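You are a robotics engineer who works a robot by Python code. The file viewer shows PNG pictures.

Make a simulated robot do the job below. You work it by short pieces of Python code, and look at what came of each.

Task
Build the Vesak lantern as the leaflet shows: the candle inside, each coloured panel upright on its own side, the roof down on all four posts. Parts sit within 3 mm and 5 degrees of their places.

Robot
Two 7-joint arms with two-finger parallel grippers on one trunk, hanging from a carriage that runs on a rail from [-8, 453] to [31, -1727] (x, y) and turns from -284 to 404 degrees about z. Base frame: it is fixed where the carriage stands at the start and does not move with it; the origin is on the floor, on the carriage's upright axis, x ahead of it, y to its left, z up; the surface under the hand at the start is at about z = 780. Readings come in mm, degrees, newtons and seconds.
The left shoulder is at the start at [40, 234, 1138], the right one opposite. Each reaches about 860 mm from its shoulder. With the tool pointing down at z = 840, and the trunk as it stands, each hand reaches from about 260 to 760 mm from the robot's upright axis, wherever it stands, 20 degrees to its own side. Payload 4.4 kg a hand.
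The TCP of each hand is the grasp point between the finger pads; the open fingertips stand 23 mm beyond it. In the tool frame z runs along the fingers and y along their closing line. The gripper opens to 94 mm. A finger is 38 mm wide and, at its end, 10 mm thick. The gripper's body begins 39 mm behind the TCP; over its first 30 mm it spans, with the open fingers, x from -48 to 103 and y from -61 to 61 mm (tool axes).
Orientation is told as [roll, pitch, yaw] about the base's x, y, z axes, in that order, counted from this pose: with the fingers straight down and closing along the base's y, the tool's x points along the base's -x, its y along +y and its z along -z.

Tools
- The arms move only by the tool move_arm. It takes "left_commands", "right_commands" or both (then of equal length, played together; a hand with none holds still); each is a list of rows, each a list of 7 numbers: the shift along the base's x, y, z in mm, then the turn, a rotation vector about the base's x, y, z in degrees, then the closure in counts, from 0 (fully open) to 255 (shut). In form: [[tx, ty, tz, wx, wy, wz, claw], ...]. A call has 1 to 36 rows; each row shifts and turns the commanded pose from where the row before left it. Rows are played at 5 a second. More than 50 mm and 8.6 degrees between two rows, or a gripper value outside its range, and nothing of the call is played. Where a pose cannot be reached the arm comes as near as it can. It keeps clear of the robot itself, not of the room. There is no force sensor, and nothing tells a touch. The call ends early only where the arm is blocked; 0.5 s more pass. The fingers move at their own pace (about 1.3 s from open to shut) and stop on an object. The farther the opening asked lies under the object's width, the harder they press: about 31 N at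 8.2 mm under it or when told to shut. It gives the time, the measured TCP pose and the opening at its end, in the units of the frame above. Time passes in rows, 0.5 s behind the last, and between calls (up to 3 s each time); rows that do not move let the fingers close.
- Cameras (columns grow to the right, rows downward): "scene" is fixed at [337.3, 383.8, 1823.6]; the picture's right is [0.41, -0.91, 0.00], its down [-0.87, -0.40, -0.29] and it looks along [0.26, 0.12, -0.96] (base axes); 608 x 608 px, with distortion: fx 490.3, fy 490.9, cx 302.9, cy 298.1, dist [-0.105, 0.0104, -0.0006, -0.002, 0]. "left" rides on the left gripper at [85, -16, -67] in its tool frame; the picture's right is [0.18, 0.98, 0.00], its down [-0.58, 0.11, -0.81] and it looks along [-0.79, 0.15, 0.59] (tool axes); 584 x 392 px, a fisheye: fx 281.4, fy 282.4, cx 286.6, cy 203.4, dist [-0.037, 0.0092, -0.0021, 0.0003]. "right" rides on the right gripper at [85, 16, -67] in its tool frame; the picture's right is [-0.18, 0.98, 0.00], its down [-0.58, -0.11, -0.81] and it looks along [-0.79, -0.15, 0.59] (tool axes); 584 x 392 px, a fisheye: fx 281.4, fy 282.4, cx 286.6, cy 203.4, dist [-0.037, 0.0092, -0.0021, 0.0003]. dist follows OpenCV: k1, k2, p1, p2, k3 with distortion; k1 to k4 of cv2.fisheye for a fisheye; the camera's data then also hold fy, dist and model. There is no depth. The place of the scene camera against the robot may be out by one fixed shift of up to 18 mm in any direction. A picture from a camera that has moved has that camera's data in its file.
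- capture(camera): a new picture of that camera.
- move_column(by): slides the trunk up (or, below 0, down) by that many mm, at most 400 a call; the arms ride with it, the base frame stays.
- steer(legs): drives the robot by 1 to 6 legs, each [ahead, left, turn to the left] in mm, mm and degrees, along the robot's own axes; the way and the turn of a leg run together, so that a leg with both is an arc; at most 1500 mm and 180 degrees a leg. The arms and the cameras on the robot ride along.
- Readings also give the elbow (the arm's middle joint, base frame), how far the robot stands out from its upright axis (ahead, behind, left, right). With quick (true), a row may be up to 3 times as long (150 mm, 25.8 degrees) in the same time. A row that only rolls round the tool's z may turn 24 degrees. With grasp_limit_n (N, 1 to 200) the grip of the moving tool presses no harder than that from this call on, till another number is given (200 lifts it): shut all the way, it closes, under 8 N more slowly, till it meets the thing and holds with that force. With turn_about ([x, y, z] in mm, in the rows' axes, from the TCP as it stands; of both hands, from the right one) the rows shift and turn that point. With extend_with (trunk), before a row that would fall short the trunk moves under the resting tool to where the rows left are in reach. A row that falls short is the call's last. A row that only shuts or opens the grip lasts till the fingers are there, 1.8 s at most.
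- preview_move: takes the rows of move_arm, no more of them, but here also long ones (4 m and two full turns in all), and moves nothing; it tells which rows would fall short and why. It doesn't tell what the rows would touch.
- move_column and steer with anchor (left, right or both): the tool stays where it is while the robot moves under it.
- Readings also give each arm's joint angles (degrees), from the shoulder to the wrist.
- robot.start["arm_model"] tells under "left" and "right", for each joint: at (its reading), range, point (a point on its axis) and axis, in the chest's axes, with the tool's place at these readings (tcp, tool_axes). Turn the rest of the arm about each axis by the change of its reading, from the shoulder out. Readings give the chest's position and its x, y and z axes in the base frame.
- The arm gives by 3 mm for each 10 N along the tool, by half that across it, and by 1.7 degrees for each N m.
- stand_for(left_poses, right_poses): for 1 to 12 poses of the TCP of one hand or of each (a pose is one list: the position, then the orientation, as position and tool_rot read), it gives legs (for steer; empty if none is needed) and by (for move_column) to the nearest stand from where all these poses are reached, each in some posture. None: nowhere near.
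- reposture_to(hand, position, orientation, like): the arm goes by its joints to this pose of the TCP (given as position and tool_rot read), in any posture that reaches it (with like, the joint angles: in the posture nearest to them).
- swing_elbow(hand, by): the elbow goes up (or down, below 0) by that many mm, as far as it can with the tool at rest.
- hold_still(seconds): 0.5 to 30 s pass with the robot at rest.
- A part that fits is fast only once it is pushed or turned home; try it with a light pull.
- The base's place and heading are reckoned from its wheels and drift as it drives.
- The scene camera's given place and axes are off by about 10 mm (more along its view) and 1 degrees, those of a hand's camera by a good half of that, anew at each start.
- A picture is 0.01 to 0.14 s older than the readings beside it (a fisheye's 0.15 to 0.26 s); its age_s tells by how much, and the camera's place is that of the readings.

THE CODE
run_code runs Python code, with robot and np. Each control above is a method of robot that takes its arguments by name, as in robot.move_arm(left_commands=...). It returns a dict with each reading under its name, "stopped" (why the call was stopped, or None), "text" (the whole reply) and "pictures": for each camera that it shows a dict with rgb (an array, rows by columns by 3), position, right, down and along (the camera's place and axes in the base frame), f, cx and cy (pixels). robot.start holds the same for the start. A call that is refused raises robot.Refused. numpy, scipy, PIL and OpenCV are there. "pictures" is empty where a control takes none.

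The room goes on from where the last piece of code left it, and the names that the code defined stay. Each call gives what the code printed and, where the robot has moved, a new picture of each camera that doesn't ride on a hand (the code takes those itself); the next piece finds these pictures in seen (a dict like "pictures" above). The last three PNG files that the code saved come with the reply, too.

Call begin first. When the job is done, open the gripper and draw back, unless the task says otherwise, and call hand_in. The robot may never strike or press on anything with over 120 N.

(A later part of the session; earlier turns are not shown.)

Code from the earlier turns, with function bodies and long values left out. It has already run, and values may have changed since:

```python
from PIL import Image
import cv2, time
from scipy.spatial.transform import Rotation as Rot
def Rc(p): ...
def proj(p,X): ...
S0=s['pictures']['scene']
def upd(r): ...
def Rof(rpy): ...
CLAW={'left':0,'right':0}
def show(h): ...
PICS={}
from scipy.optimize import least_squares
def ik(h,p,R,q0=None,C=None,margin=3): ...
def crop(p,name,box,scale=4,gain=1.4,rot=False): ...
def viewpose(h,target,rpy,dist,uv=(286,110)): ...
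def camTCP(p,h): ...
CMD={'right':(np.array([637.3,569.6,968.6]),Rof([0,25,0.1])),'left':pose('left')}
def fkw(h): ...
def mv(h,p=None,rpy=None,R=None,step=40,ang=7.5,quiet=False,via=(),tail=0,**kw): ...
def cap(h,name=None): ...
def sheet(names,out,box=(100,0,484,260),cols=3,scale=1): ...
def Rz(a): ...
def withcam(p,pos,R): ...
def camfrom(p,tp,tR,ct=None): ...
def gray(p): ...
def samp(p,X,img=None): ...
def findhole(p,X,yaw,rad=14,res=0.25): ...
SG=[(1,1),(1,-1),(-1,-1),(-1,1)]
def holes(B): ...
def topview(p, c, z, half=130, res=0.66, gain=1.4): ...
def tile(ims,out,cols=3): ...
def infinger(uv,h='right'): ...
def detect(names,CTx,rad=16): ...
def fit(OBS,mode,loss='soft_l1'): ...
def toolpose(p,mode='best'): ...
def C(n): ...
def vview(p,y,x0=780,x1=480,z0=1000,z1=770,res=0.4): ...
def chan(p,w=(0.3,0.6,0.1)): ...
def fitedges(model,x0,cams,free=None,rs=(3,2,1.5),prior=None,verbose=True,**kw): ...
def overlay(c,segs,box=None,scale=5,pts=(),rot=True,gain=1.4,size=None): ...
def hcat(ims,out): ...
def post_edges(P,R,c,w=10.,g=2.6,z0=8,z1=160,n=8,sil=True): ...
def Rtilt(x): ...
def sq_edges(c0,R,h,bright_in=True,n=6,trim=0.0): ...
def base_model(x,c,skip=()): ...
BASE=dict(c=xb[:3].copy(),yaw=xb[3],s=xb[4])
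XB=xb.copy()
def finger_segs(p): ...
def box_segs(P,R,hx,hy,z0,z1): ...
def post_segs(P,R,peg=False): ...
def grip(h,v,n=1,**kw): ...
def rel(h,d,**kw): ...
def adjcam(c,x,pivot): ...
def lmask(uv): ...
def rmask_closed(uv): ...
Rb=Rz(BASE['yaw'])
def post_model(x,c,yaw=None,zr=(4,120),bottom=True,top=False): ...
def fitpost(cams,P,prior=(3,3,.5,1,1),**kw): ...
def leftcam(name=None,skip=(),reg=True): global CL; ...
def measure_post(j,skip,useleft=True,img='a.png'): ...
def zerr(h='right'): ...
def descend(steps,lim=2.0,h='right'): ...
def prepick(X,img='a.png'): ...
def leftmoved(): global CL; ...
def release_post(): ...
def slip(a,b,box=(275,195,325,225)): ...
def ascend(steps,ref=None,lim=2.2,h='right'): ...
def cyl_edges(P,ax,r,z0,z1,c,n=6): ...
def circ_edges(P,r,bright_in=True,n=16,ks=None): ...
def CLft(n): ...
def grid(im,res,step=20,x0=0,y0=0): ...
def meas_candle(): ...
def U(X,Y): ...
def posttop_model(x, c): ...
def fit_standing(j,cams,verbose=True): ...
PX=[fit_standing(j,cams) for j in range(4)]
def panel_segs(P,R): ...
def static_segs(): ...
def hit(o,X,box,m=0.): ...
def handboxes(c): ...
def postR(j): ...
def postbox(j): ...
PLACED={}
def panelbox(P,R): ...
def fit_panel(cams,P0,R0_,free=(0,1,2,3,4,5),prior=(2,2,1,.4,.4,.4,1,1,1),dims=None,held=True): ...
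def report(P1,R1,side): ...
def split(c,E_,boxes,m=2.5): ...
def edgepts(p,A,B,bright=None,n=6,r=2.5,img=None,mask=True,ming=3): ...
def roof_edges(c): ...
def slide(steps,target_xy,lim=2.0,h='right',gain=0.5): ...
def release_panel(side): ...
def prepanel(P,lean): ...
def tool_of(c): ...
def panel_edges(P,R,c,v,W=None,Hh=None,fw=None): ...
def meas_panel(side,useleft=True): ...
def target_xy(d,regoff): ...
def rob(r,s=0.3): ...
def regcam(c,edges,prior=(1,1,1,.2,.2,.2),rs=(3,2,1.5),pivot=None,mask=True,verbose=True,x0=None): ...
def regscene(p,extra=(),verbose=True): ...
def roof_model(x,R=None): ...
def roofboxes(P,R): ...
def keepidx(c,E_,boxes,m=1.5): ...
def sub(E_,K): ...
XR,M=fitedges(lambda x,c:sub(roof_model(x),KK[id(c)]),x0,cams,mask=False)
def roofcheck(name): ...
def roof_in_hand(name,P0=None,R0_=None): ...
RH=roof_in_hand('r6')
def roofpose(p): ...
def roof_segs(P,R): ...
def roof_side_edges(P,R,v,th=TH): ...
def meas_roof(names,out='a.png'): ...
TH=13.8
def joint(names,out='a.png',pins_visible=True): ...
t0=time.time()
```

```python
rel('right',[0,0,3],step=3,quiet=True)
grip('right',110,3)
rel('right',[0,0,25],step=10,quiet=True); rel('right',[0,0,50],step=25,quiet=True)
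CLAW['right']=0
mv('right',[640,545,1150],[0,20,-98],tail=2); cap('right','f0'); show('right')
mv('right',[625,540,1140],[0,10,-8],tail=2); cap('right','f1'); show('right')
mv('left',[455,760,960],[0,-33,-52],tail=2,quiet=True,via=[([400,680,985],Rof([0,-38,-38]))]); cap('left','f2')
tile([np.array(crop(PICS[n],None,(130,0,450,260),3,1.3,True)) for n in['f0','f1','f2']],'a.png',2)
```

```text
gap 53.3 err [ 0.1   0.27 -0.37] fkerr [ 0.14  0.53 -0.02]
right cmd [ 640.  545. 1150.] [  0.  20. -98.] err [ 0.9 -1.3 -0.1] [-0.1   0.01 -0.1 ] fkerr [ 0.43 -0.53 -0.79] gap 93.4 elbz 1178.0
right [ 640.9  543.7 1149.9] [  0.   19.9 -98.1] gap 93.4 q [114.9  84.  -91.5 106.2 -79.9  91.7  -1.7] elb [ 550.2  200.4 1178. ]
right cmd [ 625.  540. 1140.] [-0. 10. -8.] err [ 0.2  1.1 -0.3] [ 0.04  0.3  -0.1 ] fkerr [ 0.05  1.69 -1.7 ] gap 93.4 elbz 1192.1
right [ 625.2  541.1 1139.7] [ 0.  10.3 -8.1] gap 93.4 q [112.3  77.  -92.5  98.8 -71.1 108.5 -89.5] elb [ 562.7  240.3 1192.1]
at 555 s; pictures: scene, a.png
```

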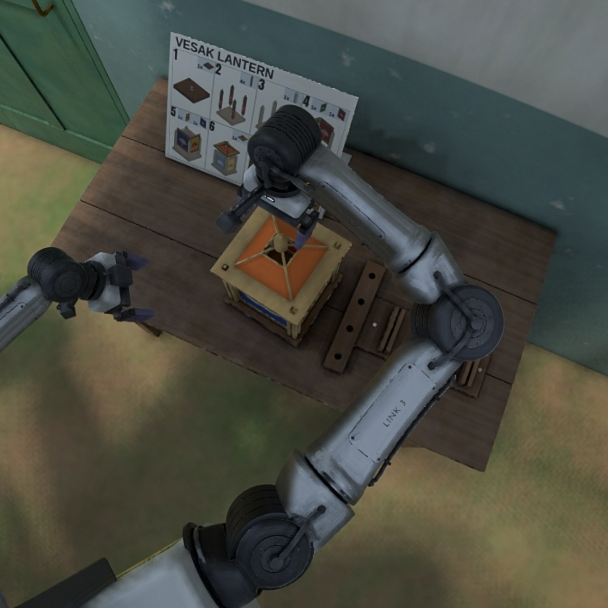

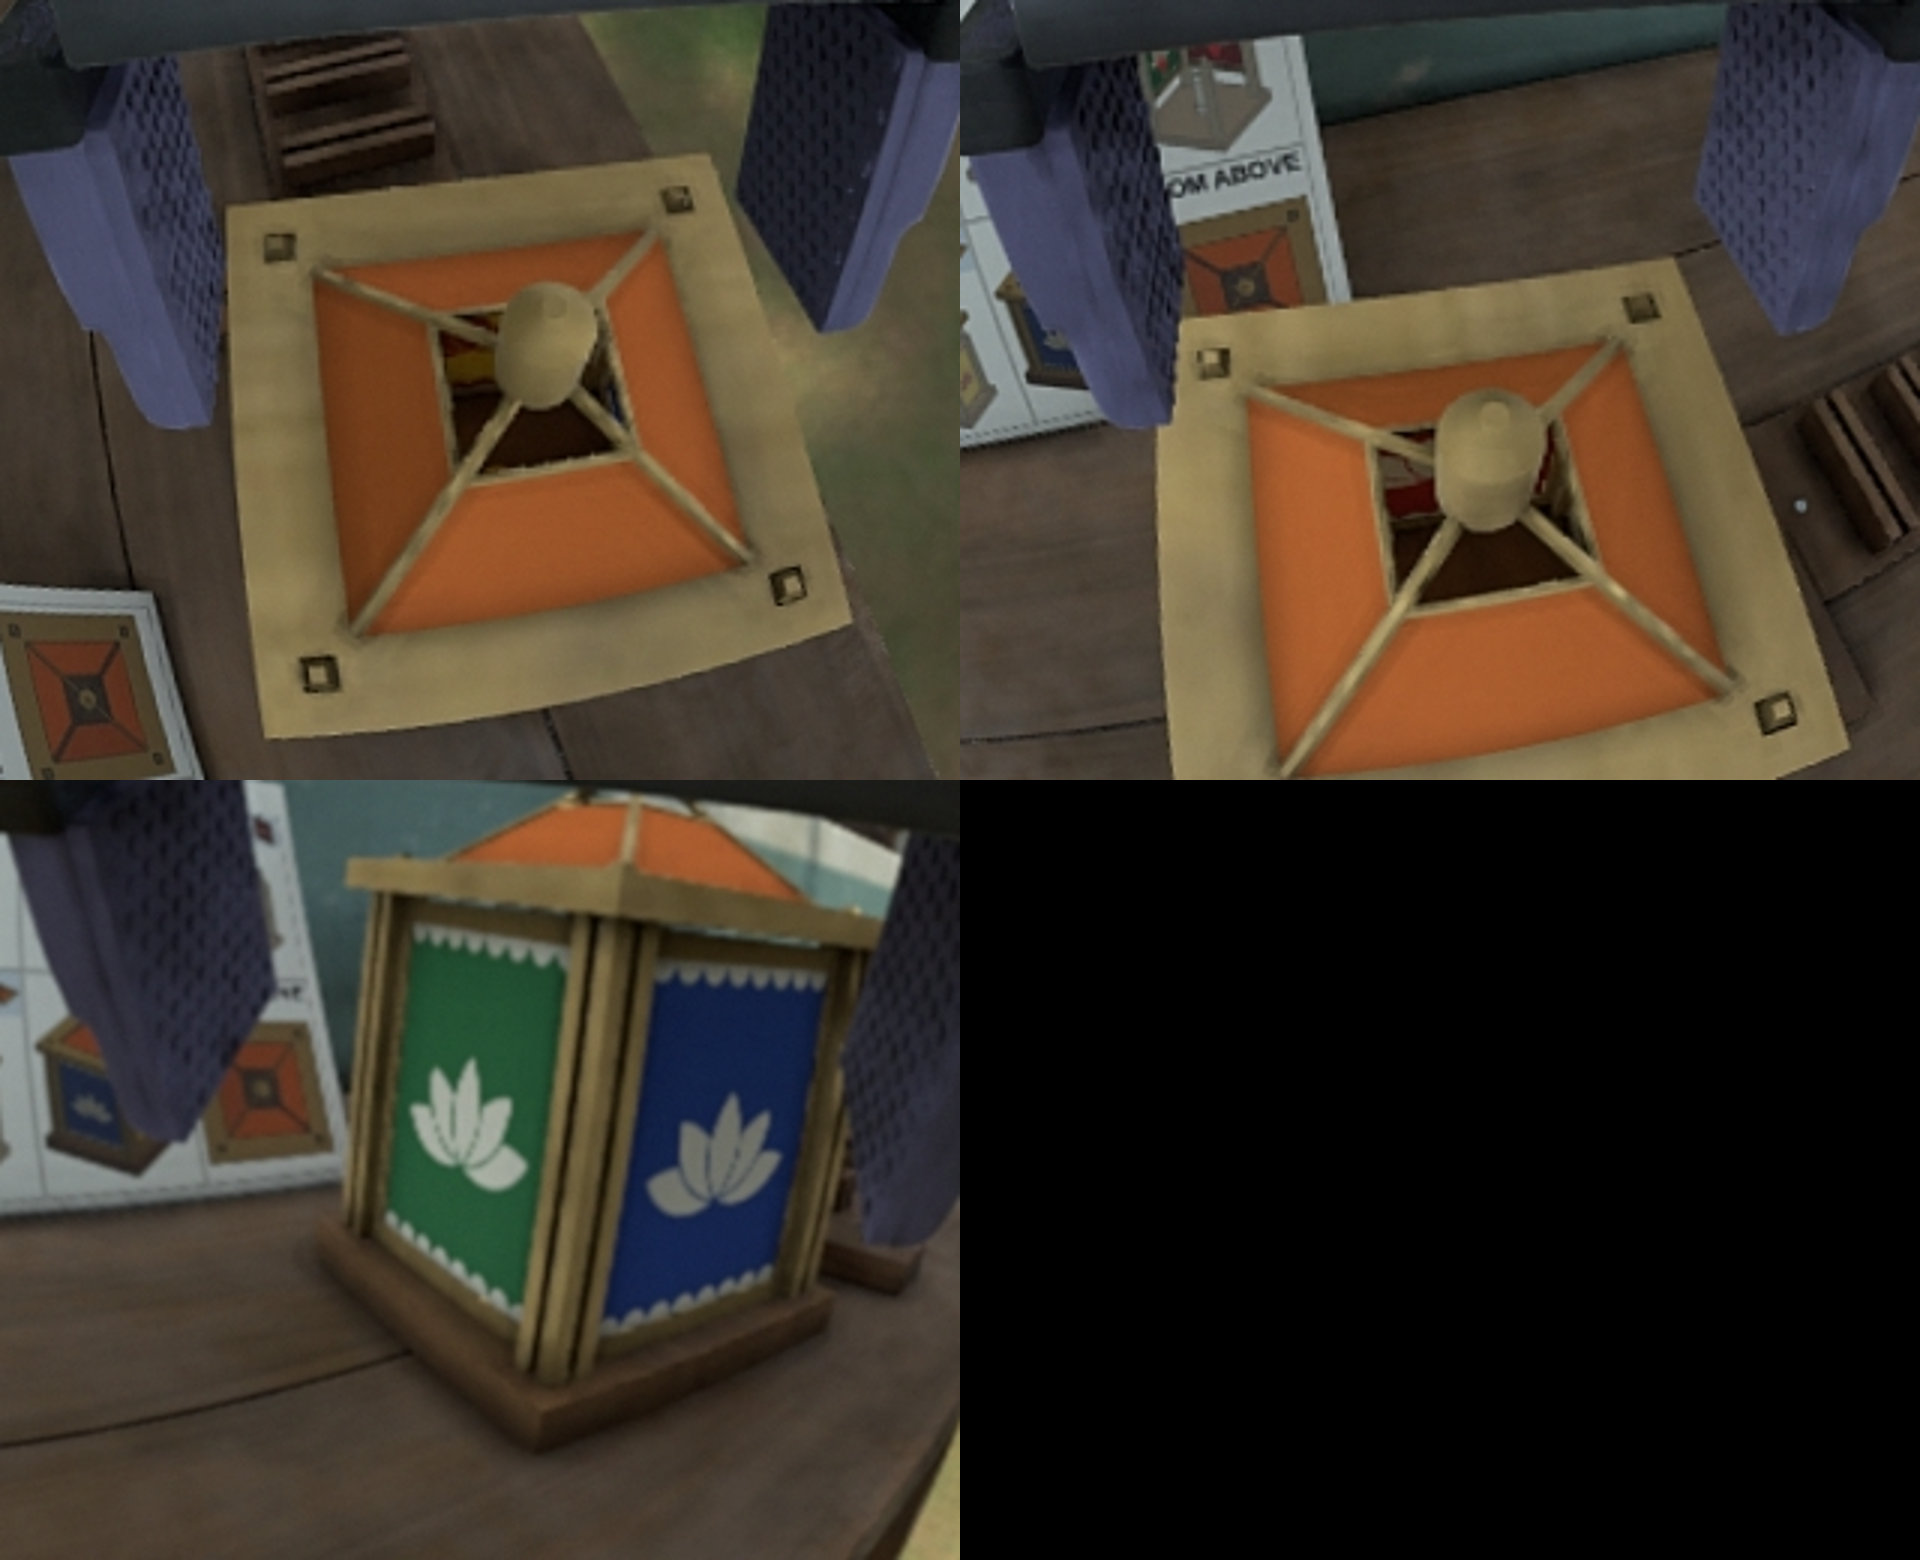

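```python
cams=[C('f0'),C('f1')]; P0=np.array([*BASE['c'][:2],984.5])
mk=lambda x:roof_model([*(P0+x[:3]),0,XR[4],XR[5],XR[6]],R=Rtilt(x[3:6])@Rb)[:4]
KK={id(c):keepidx(c,mk(np.zeros(6)),roofboxes(P0,Rb)) for c in cams}
x,M=fitedges(lambda x,c:sub(mk(x),KK[id(c)]),np.zeros(6),cams,mask=False,rs=(4,2.5,1.5)); print('roof vs nominal (mm, deg)',x)
for P,rpy in[([560,320,1000],[0,-12,35]),([570,310,1000],[0,-12,45])]:
    q,e,el=ik('right',P,Rof(rpy)); print(q,e,el)
mv('right',[600,320,1130],[0,0,10],quiet=True)
mv('right',[565,320,1000],[0,-14,36],tail=2); cap('right','f3'); show('right')
crop(PICS['f3'],'a.png',(160,0,560,280),3,1.4,True);
```

```text
fit [-0.65 -0.83  1.07  0.24 -0.45 -0.01] n 44 mad 0.29
roof vs nominal (mm, deg) [-0.65 -0.83  1.07  0.24 -0.45 -0.01]
[ 107.76  125.09  -97.4   134.92  -98.34   91.94 -149.46] 0.00033814096761074263 [ 375.86   21.66 1090.53]
[ 108.39  126.07  -97.16  131.9   -96.39   91.48 -163.22] 0.0003670806248669764 [ 370.55   19.69 1086.93]
right cmd [ 565.  320. 1000.] [ -0. -14.  36.] err [-0.5 -2.7 -2.4] [ 0.14 -0.02 -0.08] fkerr [-1.08 -1.52 -0.73] gap 93.4 elbz 1171.3
right [564.5 317.3 997.6] [  0.1 -14.1  35.9] gap 93.4 q [  84.9  125.6  -86.7  135.   -95.6   75.2 -149.3] elb [ 366.9   10.2 1171.3]
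at 559 s; pictures: scene, a.png
```

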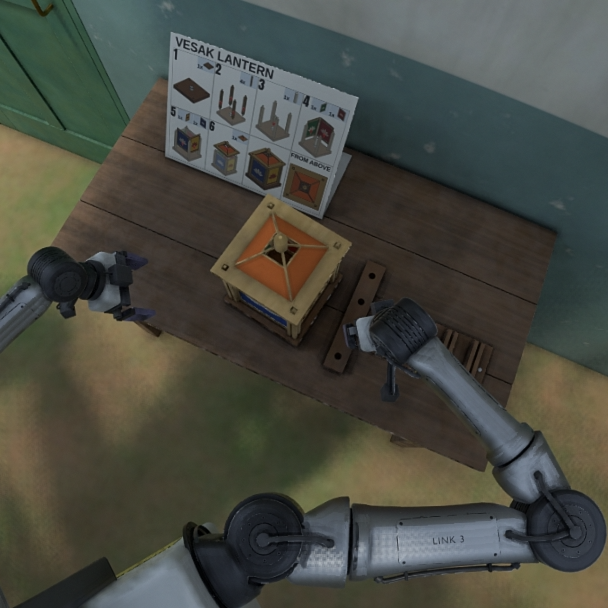

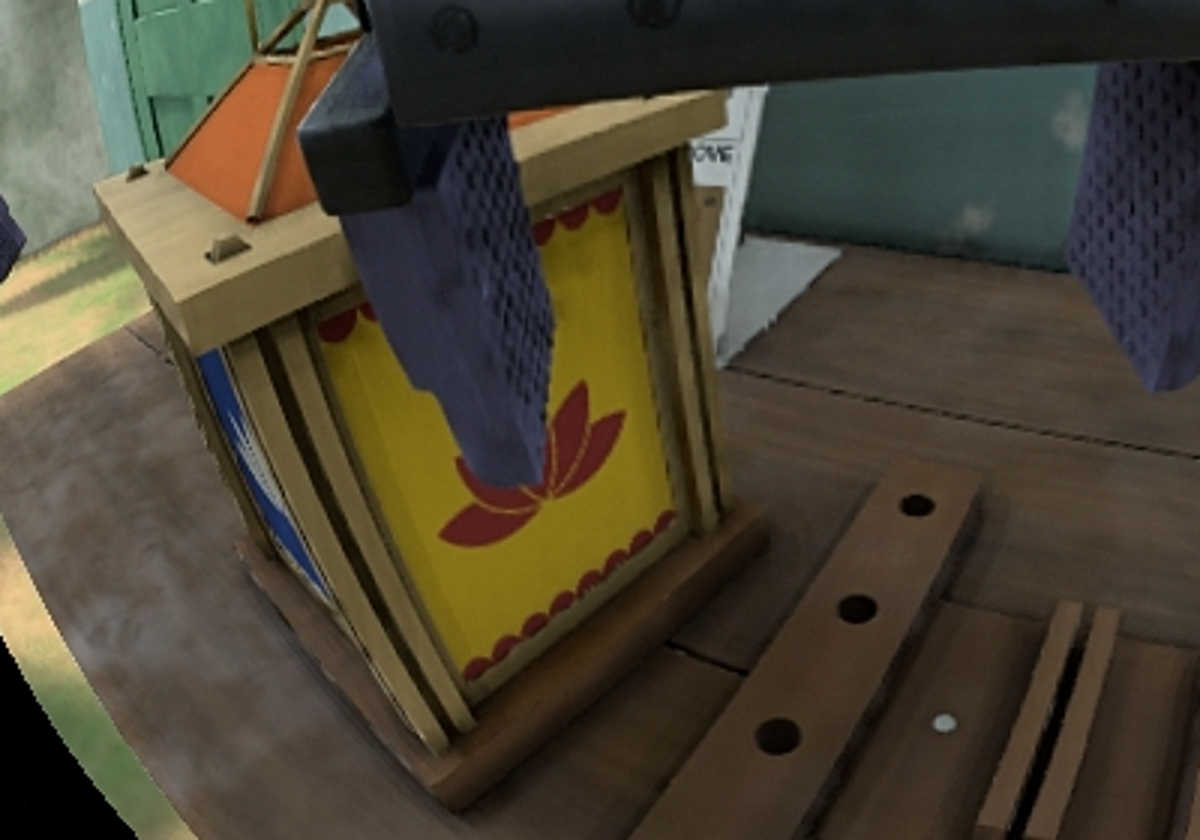

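```python
mv('right',[580,200,1100],[0,0,0],quiet=True)
mv('right',[560,100,1100],[0,0,-10],quiet=True)
mv('left',[280,800,1050],[0,-15,-20],quiet=True)
upd(robot.hold_still(seconds=2)); show('left'); show('right')
p=cap('scene')
hcat([np.array(crop(q,None,(60,20,520,420),2,1.2)) for q in(S0,p)],'a.png')
```

```text
left [ 280.2  799.5 1050.1] [  0.  -14.8 -19.8] gap 94.1 q [ 111.2   16.6 -104.4  106.4  104.9  -62.4   10.4] elb [ -51.   942.1 1269.3]
right [ 559.6  101.9 1100.4] [-0.1 -0.2 -9.9] gap 93.4 q [  81.4  142.9  -70.6  111.8  -78.2  100.4 -142.8] elb [ 259.8  -18.5 1197.9]
at 565 s; pictures: scene, a.png
```

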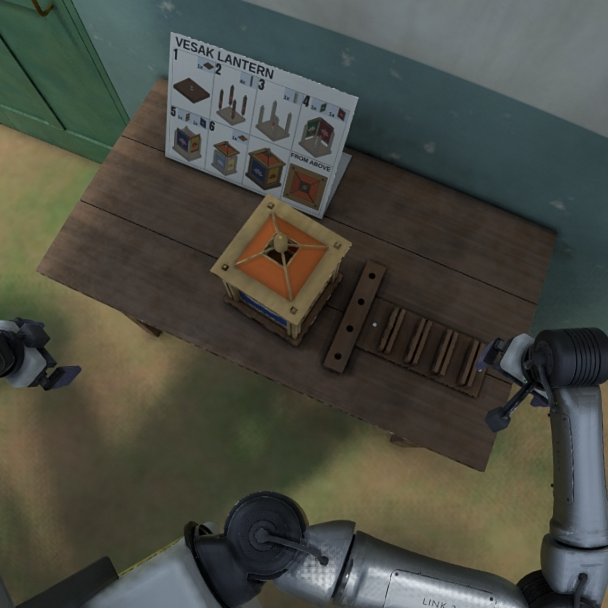

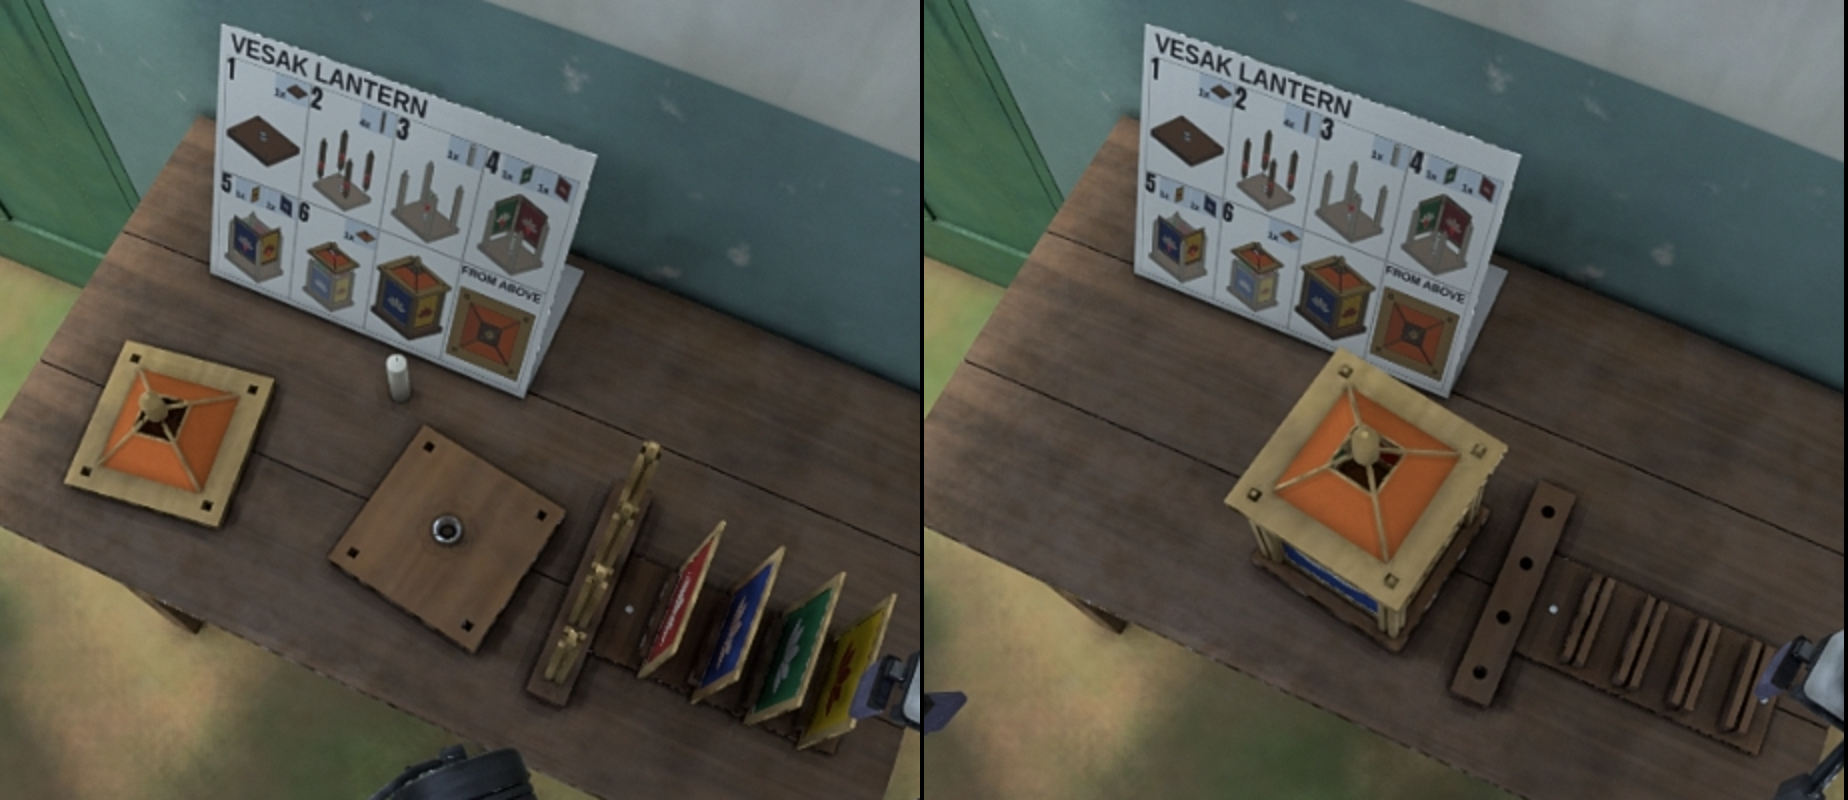

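Request:
hand_in()

```text
Handed in.
```

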